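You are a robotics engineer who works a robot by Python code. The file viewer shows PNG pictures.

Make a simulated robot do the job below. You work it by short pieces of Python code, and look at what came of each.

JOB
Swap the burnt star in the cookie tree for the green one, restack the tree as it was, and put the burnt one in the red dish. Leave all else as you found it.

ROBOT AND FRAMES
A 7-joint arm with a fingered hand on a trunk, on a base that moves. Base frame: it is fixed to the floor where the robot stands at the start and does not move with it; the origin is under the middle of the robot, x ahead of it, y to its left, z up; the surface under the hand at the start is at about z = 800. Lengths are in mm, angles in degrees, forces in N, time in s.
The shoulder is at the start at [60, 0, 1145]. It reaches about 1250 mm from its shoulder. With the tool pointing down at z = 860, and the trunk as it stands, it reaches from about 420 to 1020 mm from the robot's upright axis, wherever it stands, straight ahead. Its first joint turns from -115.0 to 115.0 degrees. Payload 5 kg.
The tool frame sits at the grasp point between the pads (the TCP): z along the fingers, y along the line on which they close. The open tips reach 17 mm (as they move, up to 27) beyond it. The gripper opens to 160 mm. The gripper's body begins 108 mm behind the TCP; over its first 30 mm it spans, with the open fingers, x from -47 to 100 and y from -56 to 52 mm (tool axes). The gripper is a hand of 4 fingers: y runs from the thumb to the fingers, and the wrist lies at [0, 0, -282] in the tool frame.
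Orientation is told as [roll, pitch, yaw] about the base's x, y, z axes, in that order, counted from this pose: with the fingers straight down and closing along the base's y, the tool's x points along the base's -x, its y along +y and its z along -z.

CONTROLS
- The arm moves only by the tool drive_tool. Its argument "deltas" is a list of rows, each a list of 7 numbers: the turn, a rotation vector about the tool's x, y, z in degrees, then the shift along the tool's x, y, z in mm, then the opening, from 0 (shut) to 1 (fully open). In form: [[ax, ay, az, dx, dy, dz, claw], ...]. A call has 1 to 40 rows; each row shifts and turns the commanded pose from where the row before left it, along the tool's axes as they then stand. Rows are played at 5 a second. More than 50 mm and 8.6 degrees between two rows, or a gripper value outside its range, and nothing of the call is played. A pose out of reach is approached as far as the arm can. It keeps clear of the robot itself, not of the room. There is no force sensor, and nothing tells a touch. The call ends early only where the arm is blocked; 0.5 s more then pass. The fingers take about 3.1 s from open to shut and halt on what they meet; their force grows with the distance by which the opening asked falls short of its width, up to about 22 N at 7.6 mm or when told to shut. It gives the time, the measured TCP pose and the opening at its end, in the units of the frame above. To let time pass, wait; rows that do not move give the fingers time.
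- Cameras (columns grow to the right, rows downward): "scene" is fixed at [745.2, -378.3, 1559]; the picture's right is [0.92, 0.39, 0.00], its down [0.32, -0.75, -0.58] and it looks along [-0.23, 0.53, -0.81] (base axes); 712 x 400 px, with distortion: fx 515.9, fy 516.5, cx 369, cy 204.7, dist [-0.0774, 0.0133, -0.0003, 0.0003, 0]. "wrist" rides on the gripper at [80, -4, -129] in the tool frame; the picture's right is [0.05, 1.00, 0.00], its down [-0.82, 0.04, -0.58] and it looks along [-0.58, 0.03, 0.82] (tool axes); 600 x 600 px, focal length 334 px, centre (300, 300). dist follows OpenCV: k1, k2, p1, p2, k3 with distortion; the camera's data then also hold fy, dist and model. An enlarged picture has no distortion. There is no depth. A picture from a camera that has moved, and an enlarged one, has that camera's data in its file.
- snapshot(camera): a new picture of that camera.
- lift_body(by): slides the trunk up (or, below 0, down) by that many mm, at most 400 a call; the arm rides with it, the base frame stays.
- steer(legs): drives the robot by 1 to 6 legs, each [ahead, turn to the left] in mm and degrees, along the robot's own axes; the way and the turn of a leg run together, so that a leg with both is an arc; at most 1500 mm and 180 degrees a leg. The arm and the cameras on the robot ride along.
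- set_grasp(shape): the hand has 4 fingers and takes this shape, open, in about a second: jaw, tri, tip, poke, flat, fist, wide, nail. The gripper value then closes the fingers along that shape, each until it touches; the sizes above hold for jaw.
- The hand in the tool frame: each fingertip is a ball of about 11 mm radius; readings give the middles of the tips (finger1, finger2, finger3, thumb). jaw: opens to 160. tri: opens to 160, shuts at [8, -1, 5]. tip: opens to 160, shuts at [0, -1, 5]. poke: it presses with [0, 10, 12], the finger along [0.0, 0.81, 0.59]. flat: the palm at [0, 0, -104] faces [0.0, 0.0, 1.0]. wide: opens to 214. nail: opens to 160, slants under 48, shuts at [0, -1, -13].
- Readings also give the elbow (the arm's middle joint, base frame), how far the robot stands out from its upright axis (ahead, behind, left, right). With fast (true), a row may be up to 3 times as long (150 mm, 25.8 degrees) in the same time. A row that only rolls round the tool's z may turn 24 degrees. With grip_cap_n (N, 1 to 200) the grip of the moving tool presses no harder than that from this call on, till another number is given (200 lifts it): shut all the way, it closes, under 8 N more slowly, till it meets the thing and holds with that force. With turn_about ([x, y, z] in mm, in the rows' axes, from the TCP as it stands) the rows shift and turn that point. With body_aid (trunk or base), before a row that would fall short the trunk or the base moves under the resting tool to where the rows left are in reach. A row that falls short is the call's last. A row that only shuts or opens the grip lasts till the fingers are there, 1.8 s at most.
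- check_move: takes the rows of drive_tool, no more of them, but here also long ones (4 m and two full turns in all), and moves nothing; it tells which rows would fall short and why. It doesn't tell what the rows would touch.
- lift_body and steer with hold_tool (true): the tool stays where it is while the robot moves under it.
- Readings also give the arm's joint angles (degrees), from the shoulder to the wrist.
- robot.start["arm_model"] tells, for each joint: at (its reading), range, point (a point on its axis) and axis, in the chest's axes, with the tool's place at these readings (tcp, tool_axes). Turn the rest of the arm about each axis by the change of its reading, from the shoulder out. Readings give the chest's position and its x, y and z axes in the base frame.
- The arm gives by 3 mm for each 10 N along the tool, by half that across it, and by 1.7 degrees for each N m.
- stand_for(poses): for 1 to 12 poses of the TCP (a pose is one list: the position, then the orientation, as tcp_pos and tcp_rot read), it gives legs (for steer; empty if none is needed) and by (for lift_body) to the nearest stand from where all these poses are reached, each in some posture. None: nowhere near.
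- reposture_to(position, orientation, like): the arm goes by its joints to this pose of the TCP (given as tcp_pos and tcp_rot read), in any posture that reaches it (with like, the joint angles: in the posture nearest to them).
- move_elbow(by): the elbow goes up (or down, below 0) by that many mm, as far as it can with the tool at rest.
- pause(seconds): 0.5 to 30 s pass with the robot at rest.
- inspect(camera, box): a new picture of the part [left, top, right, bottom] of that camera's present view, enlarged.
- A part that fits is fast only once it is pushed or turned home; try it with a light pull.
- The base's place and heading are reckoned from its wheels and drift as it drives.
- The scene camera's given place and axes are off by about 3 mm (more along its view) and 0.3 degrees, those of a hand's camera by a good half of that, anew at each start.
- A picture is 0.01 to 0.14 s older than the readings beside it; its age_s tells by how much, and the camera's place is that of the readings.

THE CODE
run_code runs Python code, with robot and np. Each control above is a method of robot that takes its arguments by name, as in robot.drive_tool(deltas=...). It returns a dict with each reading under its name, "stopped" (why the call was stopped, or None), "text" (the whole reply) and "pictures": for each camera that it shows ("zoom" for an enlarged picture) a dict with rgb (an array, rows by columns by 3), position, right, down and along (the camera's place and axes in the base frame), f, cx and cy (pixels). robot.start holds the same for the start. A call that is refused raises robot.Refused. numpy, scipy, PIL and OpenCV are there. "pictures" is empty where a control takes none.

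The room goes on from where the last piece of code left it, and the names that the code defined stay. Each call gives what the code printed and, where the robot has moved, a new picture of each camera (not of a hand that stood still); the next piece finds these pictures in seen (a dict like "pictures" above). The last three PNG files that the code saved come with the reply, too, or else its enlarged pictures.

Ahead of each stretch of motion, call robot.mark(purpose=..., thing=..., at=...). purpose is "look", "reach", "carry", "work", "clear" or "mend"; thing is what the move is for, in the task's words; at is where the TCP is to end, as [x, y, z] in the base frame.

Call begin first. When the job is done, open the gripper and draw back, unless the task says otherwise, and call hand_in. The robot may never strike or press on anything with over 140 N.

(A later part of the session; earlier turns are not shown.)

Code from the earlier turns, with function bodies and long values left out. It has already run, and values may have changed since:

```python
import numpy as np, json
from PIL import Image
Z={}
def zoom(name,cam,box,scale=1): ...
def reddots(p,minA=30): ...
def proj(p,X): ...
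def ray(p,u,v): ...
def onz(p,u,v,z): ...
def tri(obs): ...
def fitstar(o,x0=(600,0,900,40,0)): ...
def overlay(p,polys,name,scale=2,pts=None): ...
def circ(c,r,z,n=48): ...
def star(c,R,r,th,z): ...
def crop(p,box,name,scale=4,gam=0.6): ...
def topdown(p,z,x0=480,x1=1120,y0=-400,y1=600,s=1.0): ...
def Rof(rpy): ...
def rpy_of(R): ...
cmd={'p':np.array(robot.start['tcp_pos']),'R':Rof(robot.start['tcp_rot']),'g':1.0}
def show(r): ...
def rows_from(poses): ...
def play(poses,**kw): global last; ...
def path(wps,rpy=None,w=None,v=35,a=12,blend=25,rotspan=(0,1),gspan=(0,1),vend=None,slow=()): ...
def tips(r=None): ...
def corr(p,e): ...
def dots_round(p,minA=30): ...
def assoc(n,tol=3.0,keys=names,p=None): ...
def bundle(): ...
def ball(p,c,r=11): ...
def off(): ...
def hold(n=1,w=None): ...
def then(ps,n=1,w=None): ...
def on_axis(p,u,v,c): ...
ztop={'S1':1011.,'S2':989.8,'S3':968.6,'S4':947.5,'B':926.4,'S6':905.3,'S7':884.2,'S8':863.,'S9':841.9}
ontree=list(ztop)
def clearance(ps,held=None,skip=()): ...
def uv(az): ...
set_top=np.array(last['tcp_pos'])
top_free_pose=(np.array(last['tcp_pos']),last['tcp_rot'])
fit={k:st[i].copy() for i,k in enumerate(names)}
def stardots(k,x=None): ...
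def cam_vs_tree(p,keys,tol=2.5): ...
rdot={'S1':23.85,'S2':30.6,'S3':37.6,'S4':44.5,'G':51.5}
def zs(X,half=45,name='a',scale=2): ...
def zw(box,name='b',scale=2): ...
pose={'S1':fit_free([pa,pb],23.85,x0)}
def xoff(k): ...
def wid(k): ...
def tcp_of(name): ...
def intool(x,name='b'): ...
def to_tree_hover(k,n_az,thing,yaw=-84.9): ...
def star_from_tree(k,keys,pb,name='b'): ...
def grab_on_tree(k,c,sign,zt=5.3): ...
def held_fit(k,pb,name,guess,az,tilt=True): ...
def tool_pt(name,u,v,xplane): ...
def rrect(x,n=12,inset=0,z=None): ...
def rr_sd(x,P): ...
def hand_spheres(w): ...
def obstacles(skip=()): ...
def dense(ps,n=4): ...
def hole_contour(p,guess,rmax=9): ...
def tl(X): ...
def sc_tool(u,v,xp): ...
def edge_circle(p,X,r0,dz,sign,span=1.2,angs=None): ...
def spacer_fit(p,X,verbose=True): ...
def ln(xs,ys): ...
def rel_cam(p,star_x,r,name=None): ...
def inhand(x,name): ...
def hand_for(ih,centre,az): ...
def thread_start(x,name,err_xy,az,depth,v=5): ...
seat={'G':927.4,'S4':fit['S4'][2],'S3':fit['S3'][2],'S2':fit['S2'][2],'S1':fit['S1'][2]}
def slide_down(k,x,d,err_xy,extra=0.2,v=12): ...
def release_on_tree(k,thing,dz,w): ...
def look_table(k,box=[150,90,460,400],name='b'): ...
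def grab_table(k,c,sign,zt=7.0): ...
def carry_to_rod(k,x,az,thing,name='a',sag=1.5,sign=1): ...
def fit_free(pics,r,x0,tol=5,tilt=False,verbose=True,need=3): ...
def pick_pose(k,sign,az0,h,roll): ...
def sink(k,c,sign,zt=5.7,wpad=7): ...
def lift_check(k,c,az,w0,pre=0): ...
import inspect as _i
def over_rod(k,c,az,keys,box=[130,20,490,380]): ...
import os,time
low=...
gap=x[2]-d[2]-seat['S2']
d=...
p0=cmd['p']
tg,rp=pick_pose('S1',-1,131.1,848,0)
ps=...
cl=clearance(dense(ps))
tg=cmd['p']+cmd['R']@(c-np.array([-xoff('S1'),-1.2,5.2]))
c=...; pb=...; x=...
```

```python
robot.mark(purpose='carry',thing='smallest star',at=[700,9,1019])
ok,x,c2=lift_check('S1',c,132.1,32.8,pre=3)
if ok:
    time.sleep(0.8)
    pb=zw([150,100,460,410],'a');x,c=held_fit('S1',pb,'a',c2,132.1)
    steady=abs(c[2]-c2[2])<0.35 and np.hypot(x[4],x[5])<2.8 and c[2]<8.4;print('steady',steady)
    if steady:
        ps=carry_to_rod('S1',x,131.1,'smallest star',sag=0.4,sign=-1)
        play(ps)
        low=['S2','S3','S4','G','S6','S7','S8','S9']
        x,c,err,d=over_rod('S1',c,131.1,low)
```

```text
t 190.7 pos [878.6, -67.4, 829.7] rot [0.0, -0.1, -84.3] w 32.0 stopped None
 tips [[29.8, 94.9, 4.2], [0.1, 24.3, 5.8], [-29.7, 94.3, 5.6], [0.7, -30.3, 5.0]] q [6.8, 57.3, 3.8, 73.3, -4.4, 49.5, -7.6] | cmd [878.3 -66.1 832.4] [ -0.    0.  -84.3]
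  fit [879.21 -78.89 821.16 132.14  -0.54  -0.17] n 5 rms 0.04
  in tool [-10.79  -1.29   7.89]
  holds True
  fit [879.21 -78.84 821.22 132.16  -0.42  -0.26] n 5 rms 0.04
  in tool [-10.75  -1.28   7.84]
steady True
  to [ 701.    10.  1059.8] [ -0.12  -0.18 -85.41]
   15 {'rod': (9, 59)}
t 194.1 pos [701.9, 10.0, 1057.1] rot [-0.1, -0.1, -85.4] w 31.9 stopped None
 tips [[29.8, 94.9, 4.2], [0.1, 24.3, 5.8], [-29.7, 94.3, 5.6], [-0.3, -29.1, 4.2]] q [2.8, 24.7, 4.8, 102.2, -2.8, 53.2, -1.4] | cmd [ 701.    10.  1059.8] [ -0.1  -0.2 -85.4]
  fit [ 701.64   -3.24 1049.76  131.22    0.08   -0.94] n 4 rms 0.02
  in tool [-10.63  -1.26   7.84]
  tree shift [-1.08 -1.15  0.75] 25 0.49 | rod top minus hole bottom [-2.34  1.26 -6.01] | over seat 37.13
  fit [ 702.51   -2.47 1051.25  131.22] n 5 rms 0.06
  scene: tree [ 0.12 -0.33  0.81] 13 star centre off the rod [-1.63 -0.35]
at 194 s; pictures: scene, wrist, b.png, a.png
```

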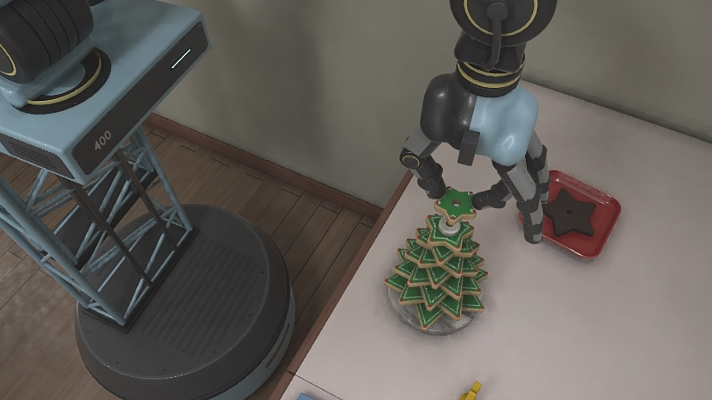

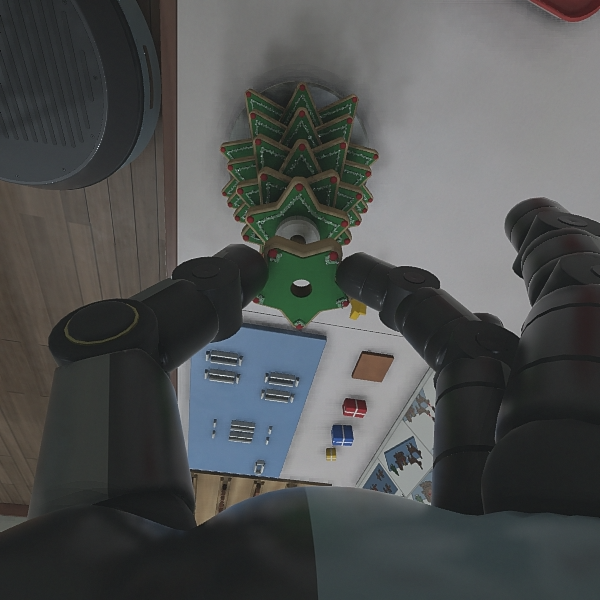

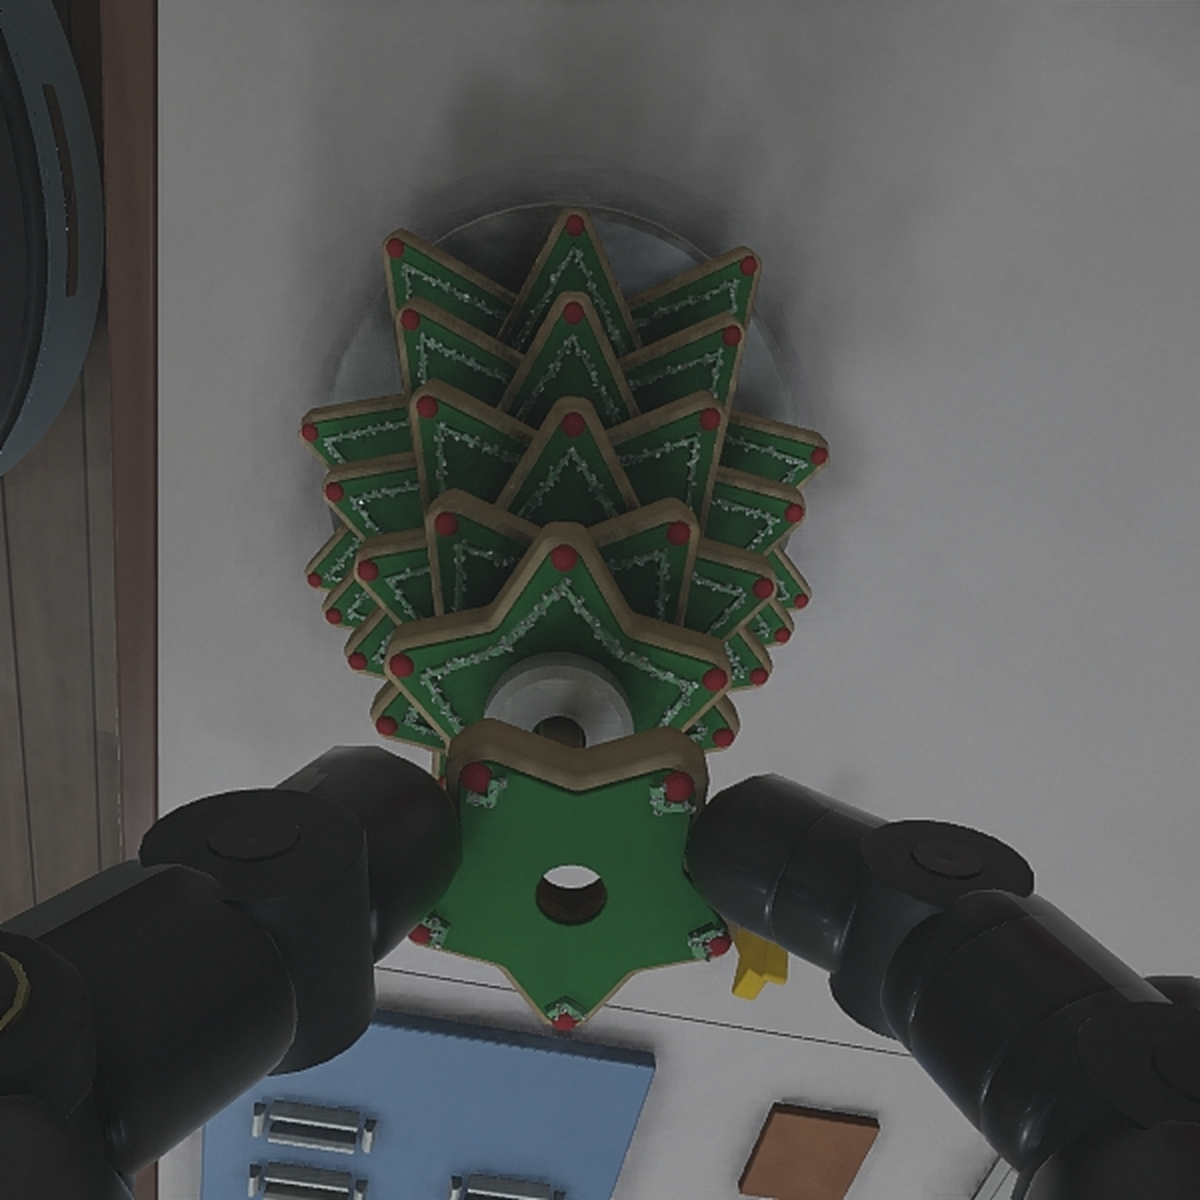

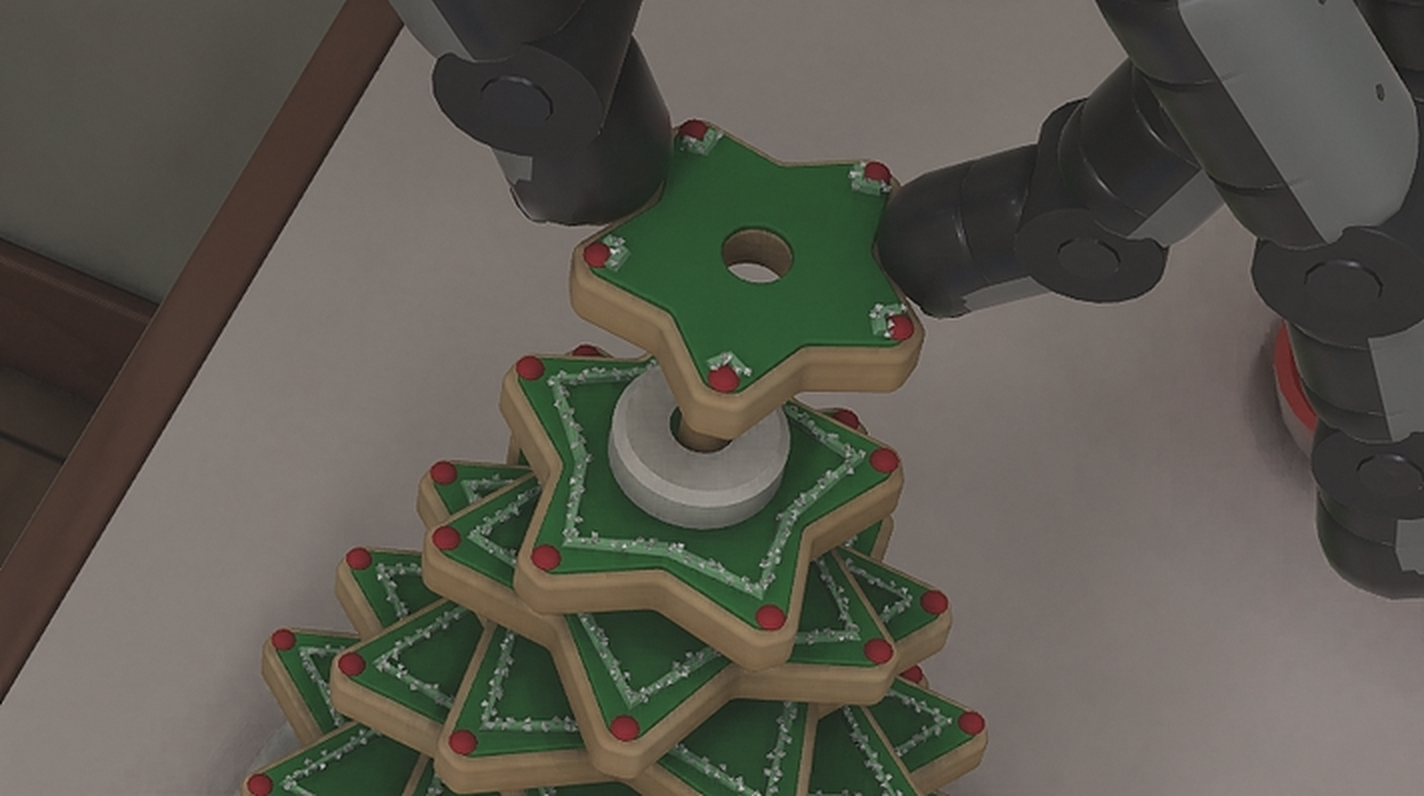

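```python
x2=x.copy();x2[4]*=0.5;x2[5]*=0.4
play(thread_start(x2,'b',np.array([-1.9,0.55]),131.1,37.4,v=4.5))
x,c,err,d=over_rod('S1',c,131.1,low)
gap=x[2]-d[2]-seat['S1'];print(gap)
```

```text
shift [-1.83  0.55 -0.01] turn [-0.04  0.38 -0.12]
t 196.5 pos [699.3, 8.7, 1021.0] rot [-0.4, -0.4, -85.4] w 31.9 stopped None
 tips [[29.8, 94.9, 4.2], [0.1, 24.3, 5.8], [-29.7, 94.3, 5.6], [-0.3, -29.1, 4.2]] q [2.5, 27.0, 4.5, 103.9, -3.2, 49.8, -1.0] | cmd [ 699.2   10.6 1022.4] [ -0.5  -0.2 -85.5]
  fit [ 698.37   -2.41 1012.72  131.29   -0.4    -0.74] n 4 rms 0.02
  in tool [-10.59  -1.21   7.79]
  tree shift [-1.14 -0.66  0.47] 16 0.14 | rod top minus hole bottom [ 0.91  1.02 30.75] | over seat 0.37
  fit [ 699.53   -2.   1013.84  131.25] n 5 rms 0.04
  scene: tree [ 0.13 -0.34  0.73] 9 star centre off the rod [ 1.31 -0.26]
0.3673353095599623
at 197 s; pictures: scene, wrist, b.png, a.png
```

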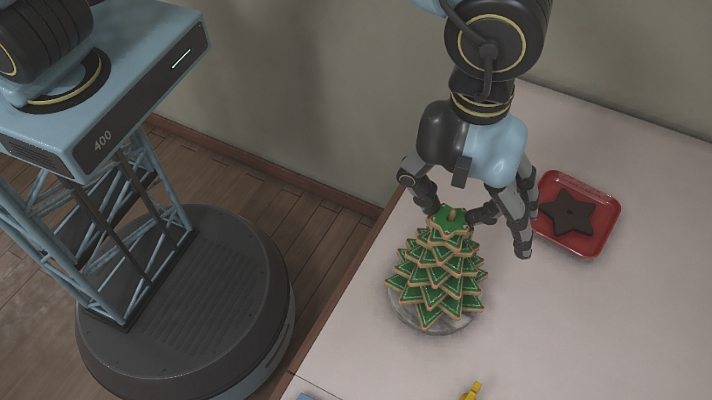

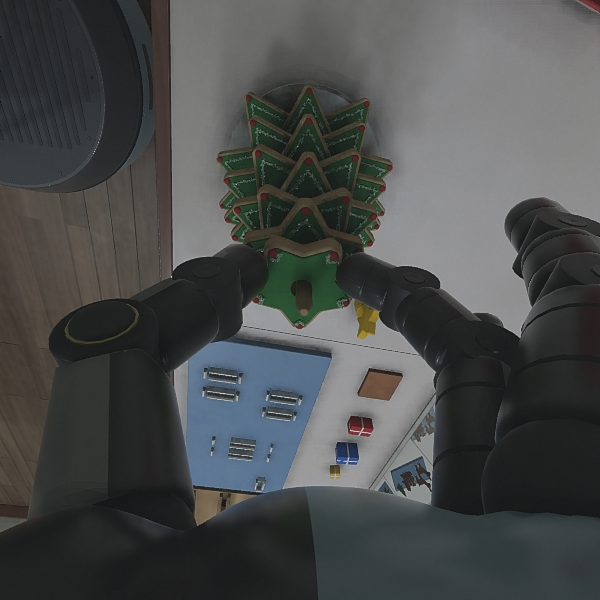

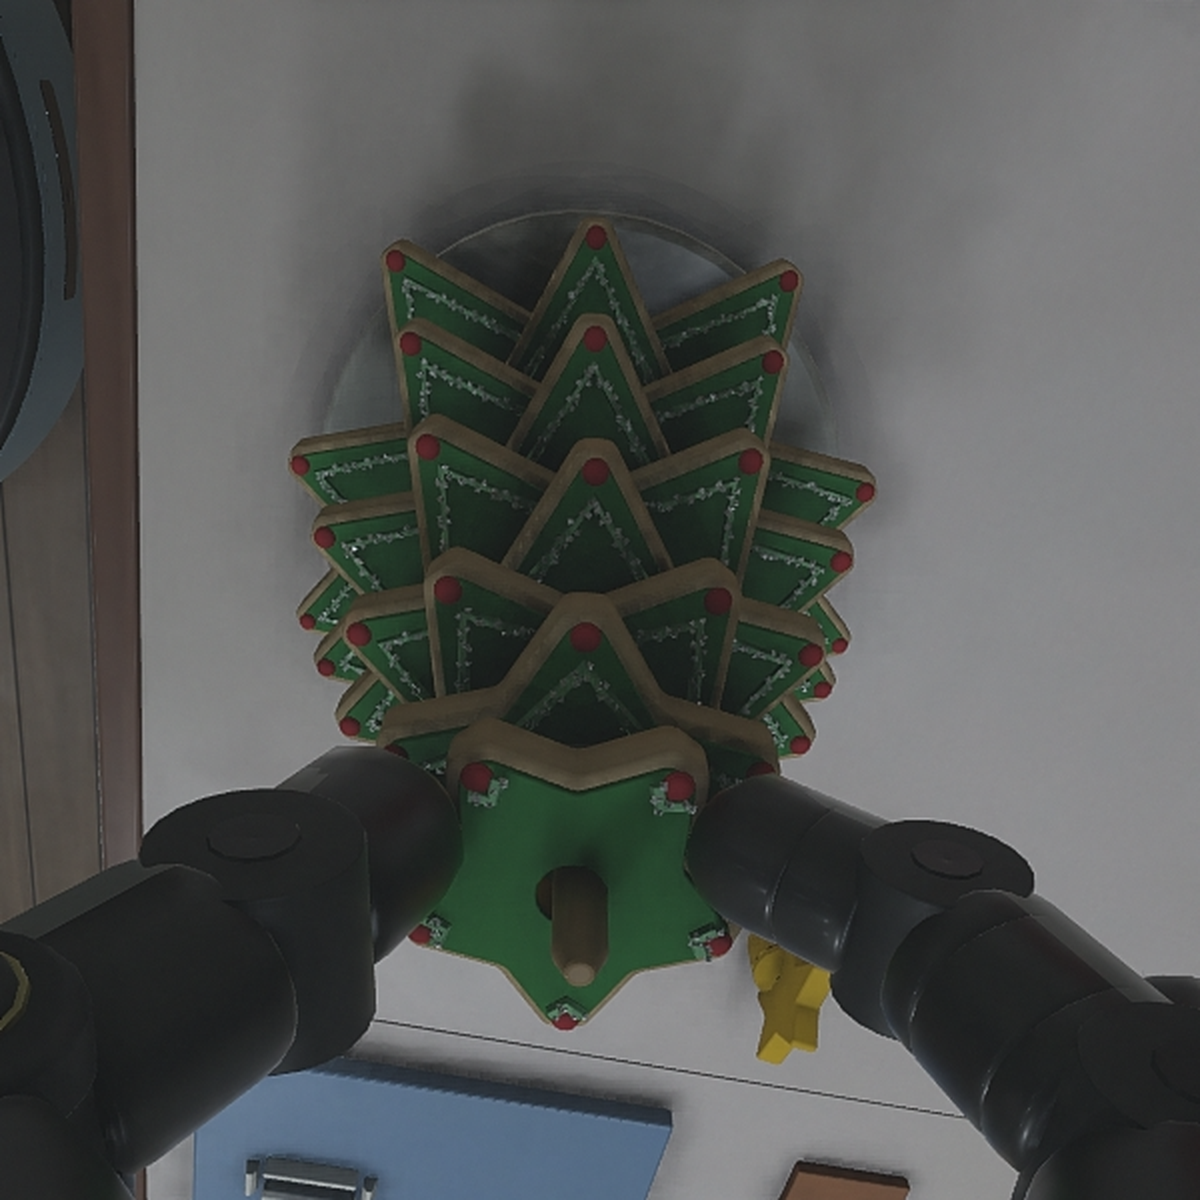

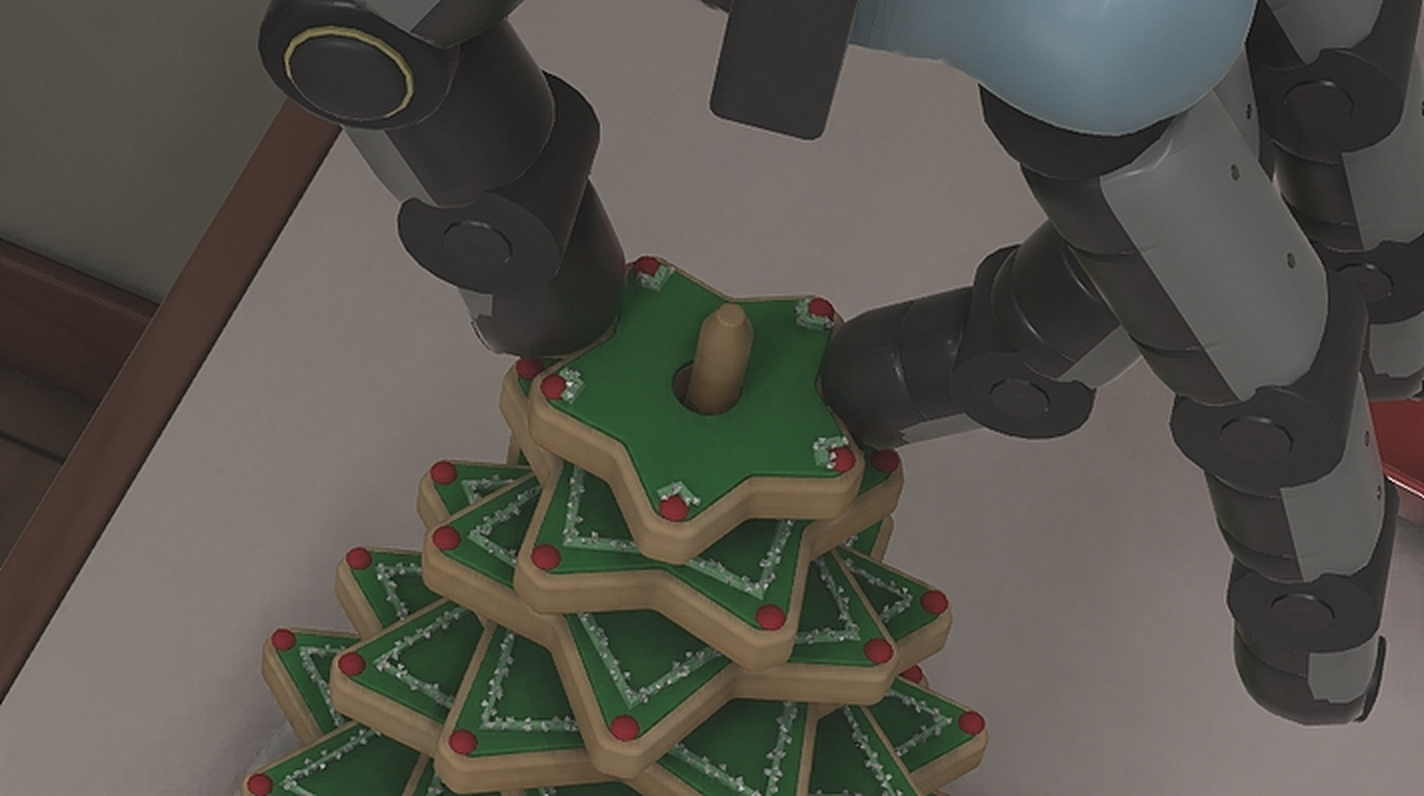

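```python
q=cmd['p']+[0.7,0.2,-1.2]
play([(q,cmd['R'],cmd['g'])])
release_on_tree('S1','smallest star',0,51)
pb=zw([130,20,490,380],'b');x=fit_free([pb],rdot['S1'],x[:4],tilt=True);d,n,e=cam_vs_tree(pb,low,3.5);print((x[:3]-d).round(2),d,n,e)
pa=zs([800,-150,825],34,'a')
sh=Image.new('RGB',(1800,600))
for i,n_ in enumerate(['top_in_hand_w','top_set','top_free']):
    im=Image.fromarray(Z[n_]['rgb']);print(n_,im.size);im.thumbnail((600,600));sh.paste(im,(i*600,0))
sh.save('sheet.png');print(top_free_pose,set_top)
```

```text
t 196.9 pos [699.6, 8.8, 1020.7] rot [-0.4, -0.4, -85.4] w 31.9 stopped None
 tips [[29.8, 94.9, 4.2], [0.1, 24.3, 5.8], [-29.7, 94.3, 5.6], [-0.3, -29.1, 4.2]] q [2.5, 27.0, 4.5, 103.9, -3.2, 49.7, -1.0] | cmd [ 699.9   10.8 1021.2] [ -0.5  -0.2 -85.5]
t 198.6 pos [699.8, 8.7, 1019.1] rot [-0.4, -0.4, -85.4] w 49.6 stopped None
 tips [[30.6, 123.5, -14.6], [-0.2, 36.0, 5.9], [-30.0, 121.2, -12.1], [-0.4, -38.0, 4.0]] q [2.5, 27.0, 4.5, 103.9, -3.2, 49.7, -1.0] | cmd [ 699.9   10.8 1021.2] [ -0.5  -0.2 -85.5]
  fit [ 700.3    -1.24 1012.08  131.23    0.05   -0.15] n 4 rms 0.02
[ 699.75   -1.05 1012.23] [ 0.55 -0.19 -0.15] 19 0.11
top_in_hand_w (600, 600)
top_set (600, 600)
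top_free (600, 600)
(array([ 800.4, -151.1,  843.6]), [0.2, -0.2, -102.4]) [ 800.4 -151.3  845. ]
at 199 s; pictures: scene, wrist, b.png, a.png, sheet.png
```

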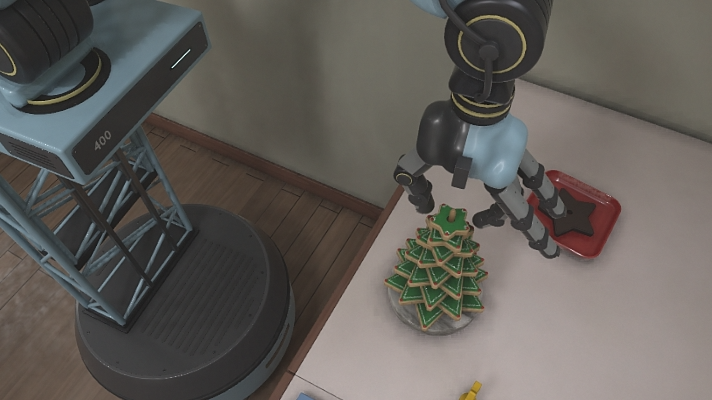

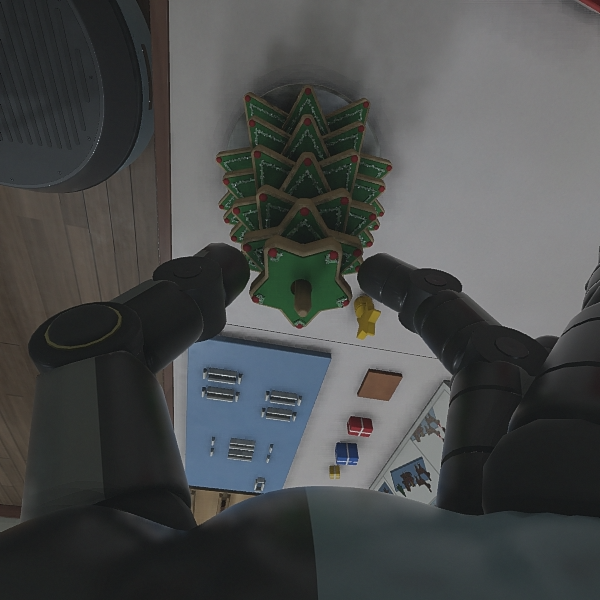

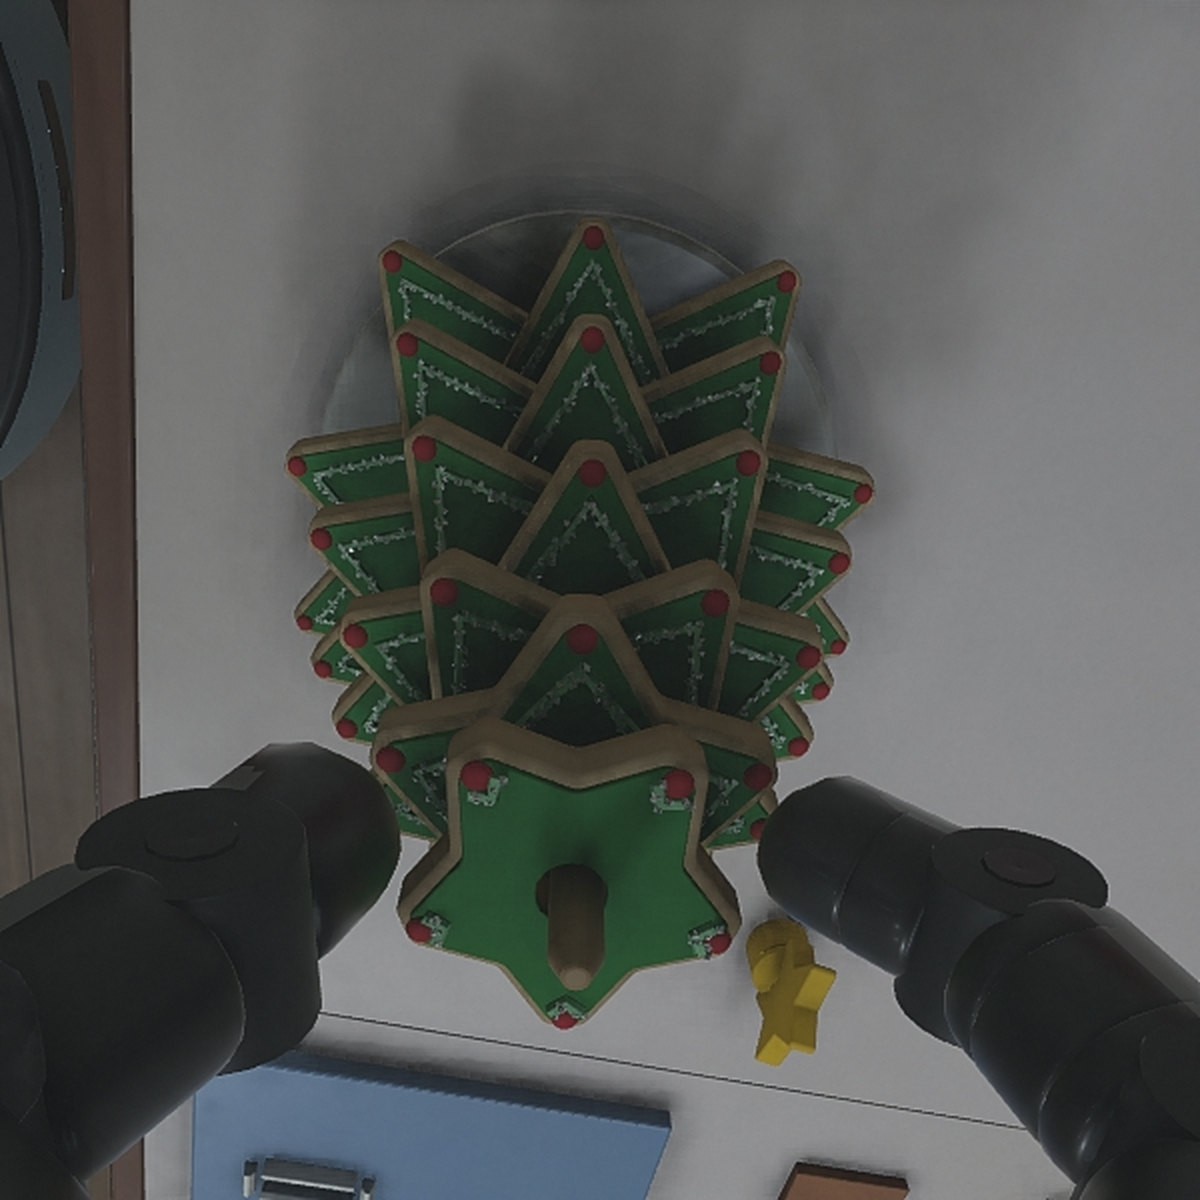

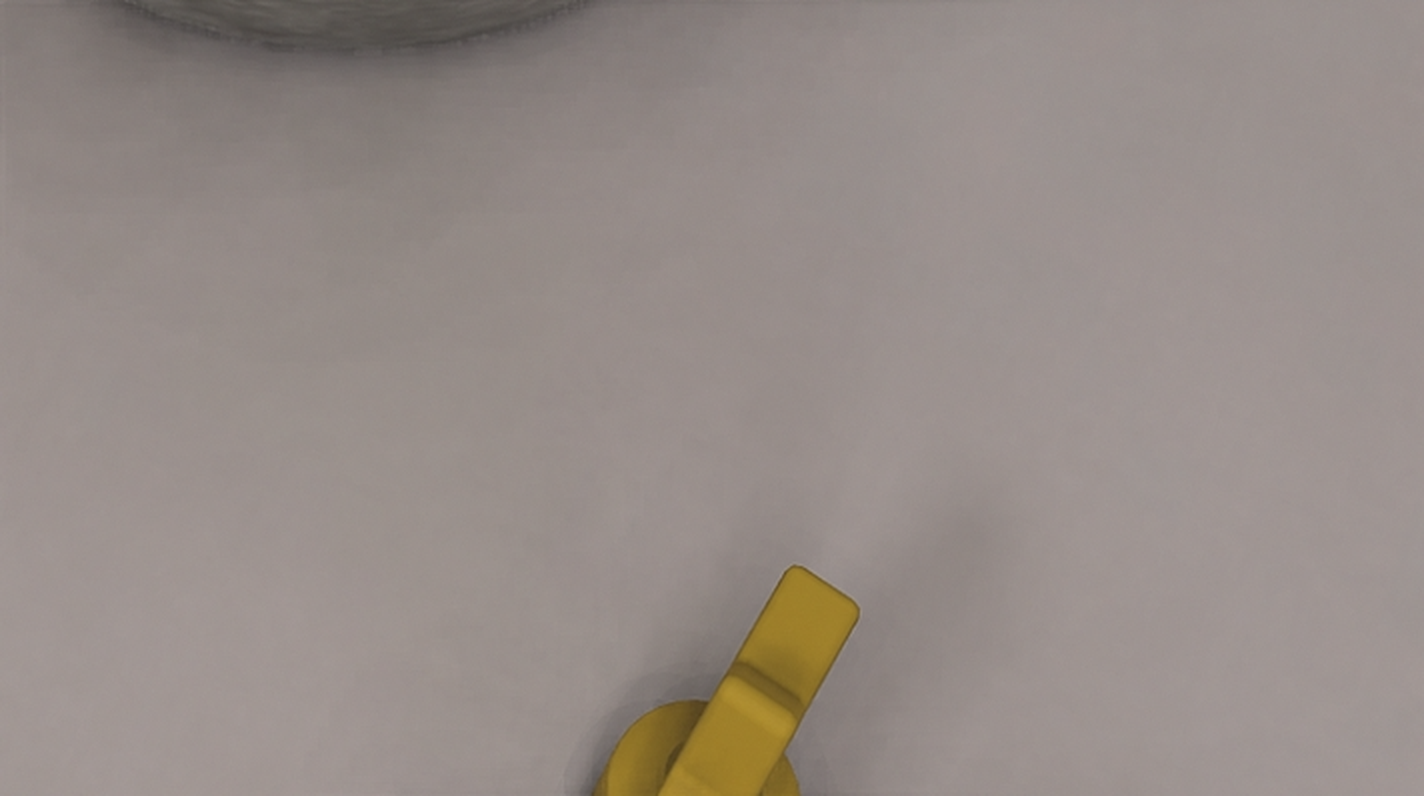

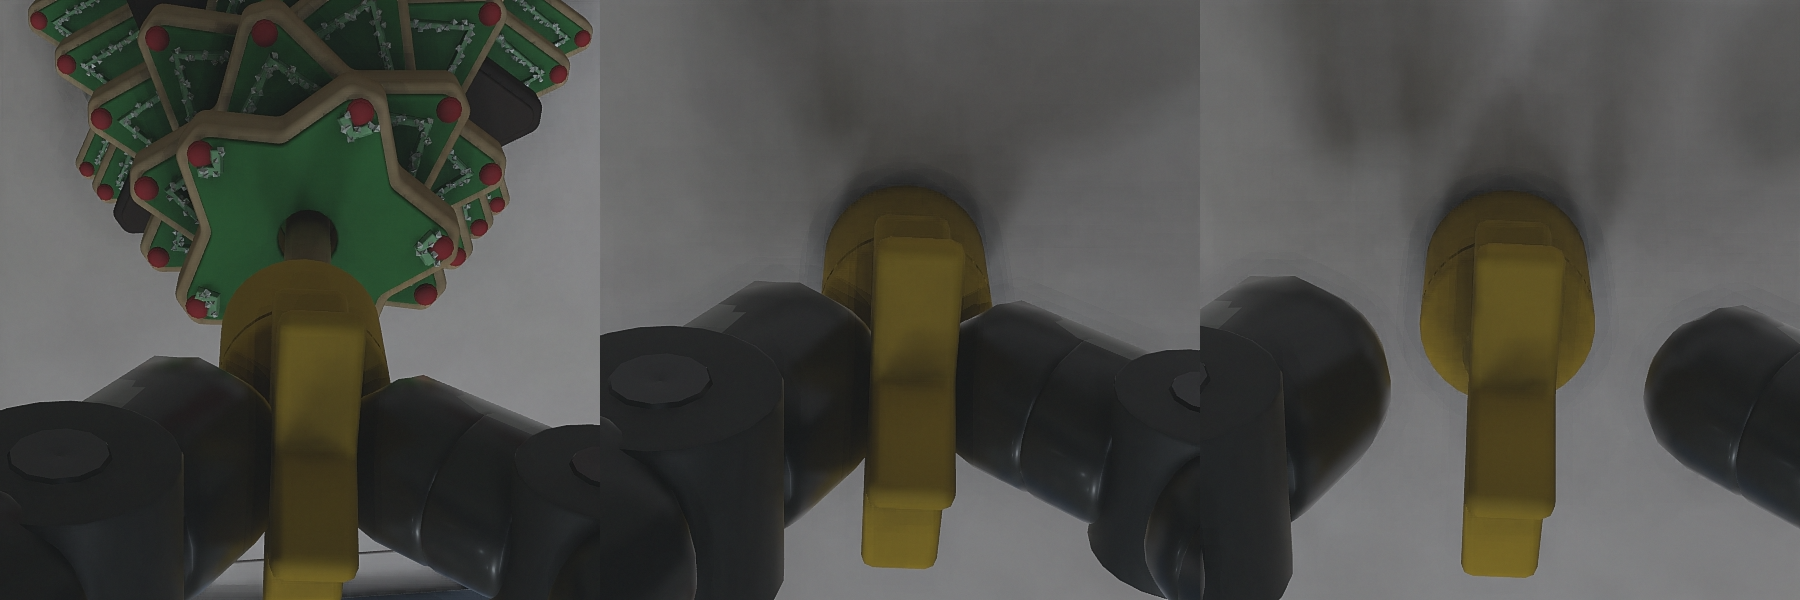

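```python
fit['S1'][:3]=x[:3]-d
ontree.append('S1')
p0=cmd['p'];tg=np.array([800,-150,844.3])
ps=path([[p0[0],p0[1],1072],[tg[0],tg[1],1072],tg],rpy=[0,0,-102.5],w=30,v=42,a=12,blend=[28,110],rotspan=(0.15,0.7),gspan=(0.35,0.75),slow=[(-35,0,12)])
cl=clearance(dense(ps));print(len(ps),cl)
assert cl['rod'][0]>10
robot.mark(purpose='reach',thing='tree topper',at=list(tg))
play(ps)
pb=zw([220,170,380,330],'b',1)
sh=Image.new('RGB',(1200,600));sh.paste(Image.fromarray(Z['top_free']['rgb']),(0,0));sh.paste(Image.fromarray(Z['b']['rgb']),(600,0));sh.point(lambda v:min(255,int(v*1.6))).save('sheet.png')
```

```text
15 {'rod': (22, 0), 'sp': (18, 0), 'S3': (34, 0), 'S2': (13, 0), 'S1': (-1, 0), 'top': (-10, 50)}
t 202.1 pos [800.2, -151.4, 842.5] rot [0.1, -0.2, -102.2] w 29.8 stopped None
 tips [[30.2, 124.9, -14.9], [-0.6, 24.9, 5.9], [-29.9, 123.7, -13.5], [1.0, -27.2, 4.2]] q [10.8, 50.0, -0.9, 87.1, 0.7, 42.8, 0.3] | cmd [ 800.  -150.   844.3] [   0.     0.  -102.5]
at 202 s; pictures: scene, wrist, b.png, sheet.png
```

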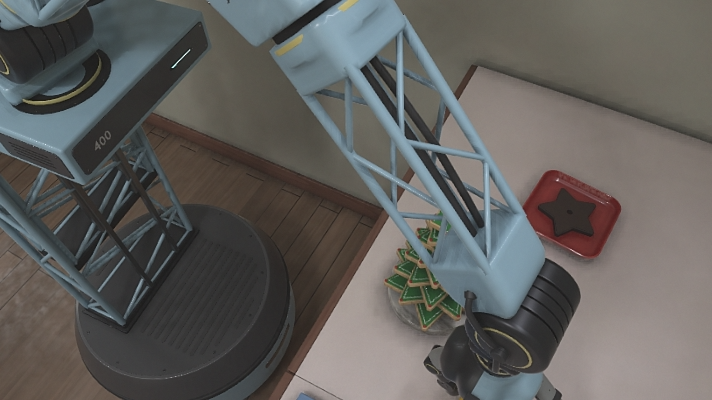

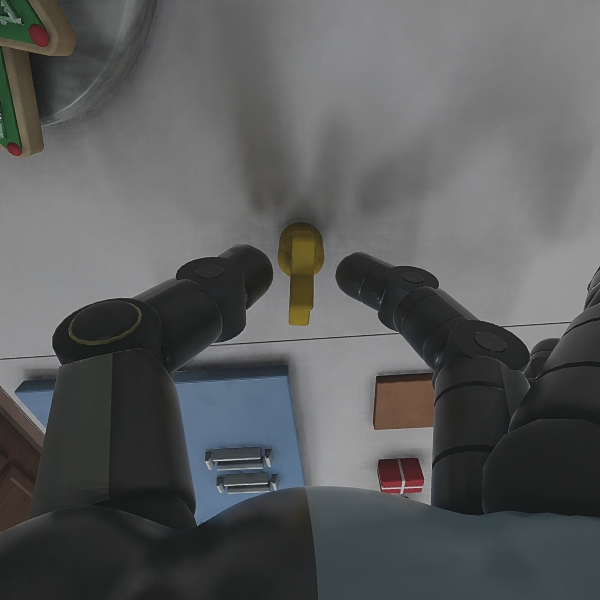

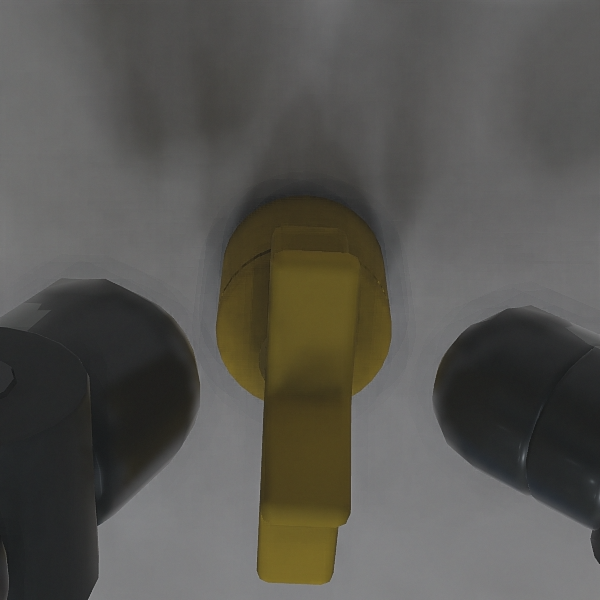

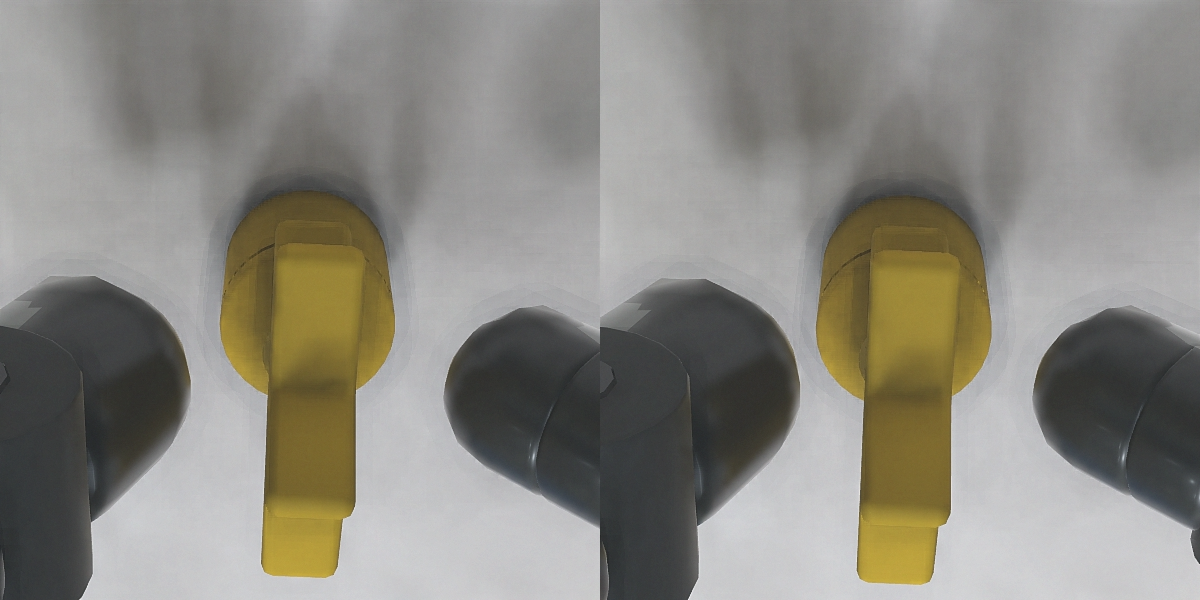

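```python
play(hold(3,0),grip_cap_n=10)
pb=zw([220,170,380,330],'b',1)
sh=Image.new('RGB',(1200,600));sh.paste(Image.fromarray(Z['top_set']['rgb']),(0,0));sh.paste(Image.fromarray(Z['b']['rgb']),(600,0));sh.point(lambda v:min(255,int(v*1.6))).save('sheet.png')
print([ (k,Z[k]['f'],Z[k]['cx'],Z[k]['cy']) for k in ['top_set','top_free','top_in_hand_w','b']])
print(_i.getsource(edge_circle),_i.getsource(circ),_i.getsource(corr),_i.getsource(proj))
```

```text
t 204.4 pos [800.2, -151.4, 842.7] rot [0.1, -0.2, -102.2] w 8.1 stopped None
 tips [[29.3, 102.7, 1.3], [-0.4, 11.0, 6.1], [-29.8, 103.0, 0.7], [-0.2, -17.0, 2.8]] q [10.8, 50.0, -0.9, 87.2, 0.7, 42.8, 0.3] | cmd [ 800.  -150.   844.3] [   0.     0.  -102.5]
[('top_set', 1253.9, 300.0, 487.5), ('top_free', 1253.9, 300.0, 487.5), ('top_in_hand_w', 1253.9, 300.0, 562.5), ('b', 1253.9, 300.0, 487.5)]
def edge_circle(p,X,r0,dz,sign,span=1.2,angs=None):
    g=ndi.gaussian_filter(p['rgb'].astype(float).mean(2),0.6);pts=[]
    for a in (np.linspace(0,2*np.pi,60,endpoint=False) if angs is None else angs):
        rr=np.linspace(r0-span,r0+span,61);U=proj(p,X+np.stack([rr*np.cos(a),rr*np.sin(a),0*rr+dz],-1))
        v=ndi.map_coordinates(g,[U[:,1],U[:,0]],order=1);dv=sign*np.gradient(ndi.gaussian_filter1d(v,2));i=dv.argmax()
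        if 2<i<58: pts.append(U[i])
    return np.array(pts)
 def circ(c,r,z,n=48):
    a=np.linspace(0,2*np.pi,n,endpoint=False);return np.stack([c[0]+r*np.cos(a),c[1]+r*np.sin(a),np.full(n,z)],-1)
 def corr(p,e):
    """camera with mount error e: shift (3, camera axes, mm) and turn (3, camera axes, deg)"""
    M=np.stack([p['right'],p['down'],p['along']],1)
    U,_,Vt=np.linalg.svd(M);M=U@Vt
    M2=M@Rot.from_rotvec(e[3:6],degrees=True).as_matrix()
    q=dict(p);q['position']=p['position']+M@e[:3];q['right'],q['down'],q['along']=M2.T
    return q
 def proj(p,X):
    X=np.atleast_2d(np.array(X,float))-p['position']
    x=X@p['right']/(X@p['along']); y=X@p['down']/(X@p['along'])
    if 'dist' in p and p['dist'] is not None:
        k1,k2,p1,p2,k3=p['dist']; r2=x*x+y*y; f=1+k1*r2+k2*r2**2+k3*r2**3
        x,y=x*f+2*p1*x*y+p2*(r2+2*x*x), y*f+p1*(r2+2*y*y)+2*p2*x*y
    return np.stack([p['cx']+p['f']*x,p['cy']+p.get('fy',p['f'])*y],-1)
at 204 s; pictures: scene, wrist, b.png, sheet.png
```

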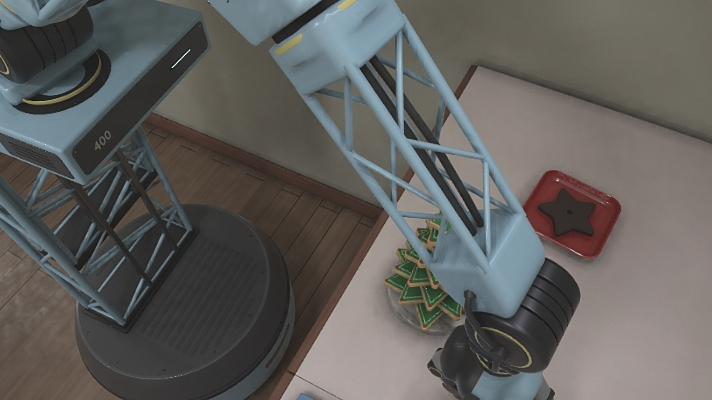

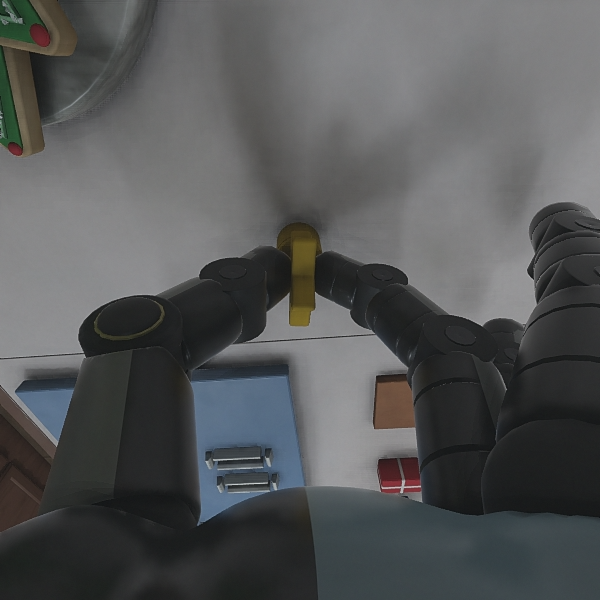

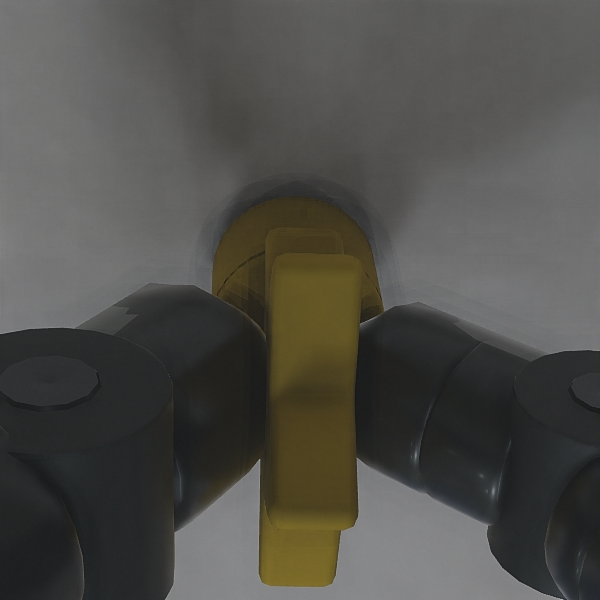

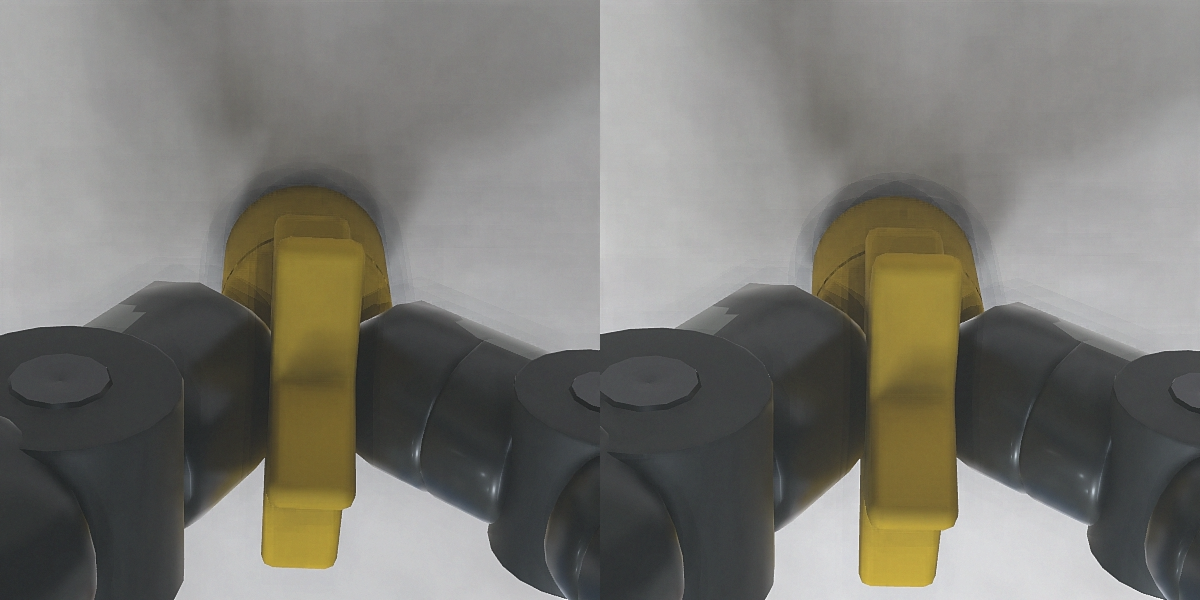

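```python
Z['top_regrip']=Z['b']
for n_ in ['w_top','s_top']:
    im=Image.fromarray(Z[n_]['rgb']);im.resize((im.width*2,im.height*2),Image.LANCZOS).save('v_'+n_+'.png');print(n_,Z[n_]['position'],Z[n_]['along'],Z[n_]['f'])
```

```text
w_top [ 557.3  -42.6 1240.5] [ 0.575   0.0308 -0.8175] 2006.2
s_top [ 745.2 -378.3 1559. ] [-0.2257  0.5344 -0.8145] 2916.4
at 204 s; pictures: v_w_top.png, v_s_top.png
```

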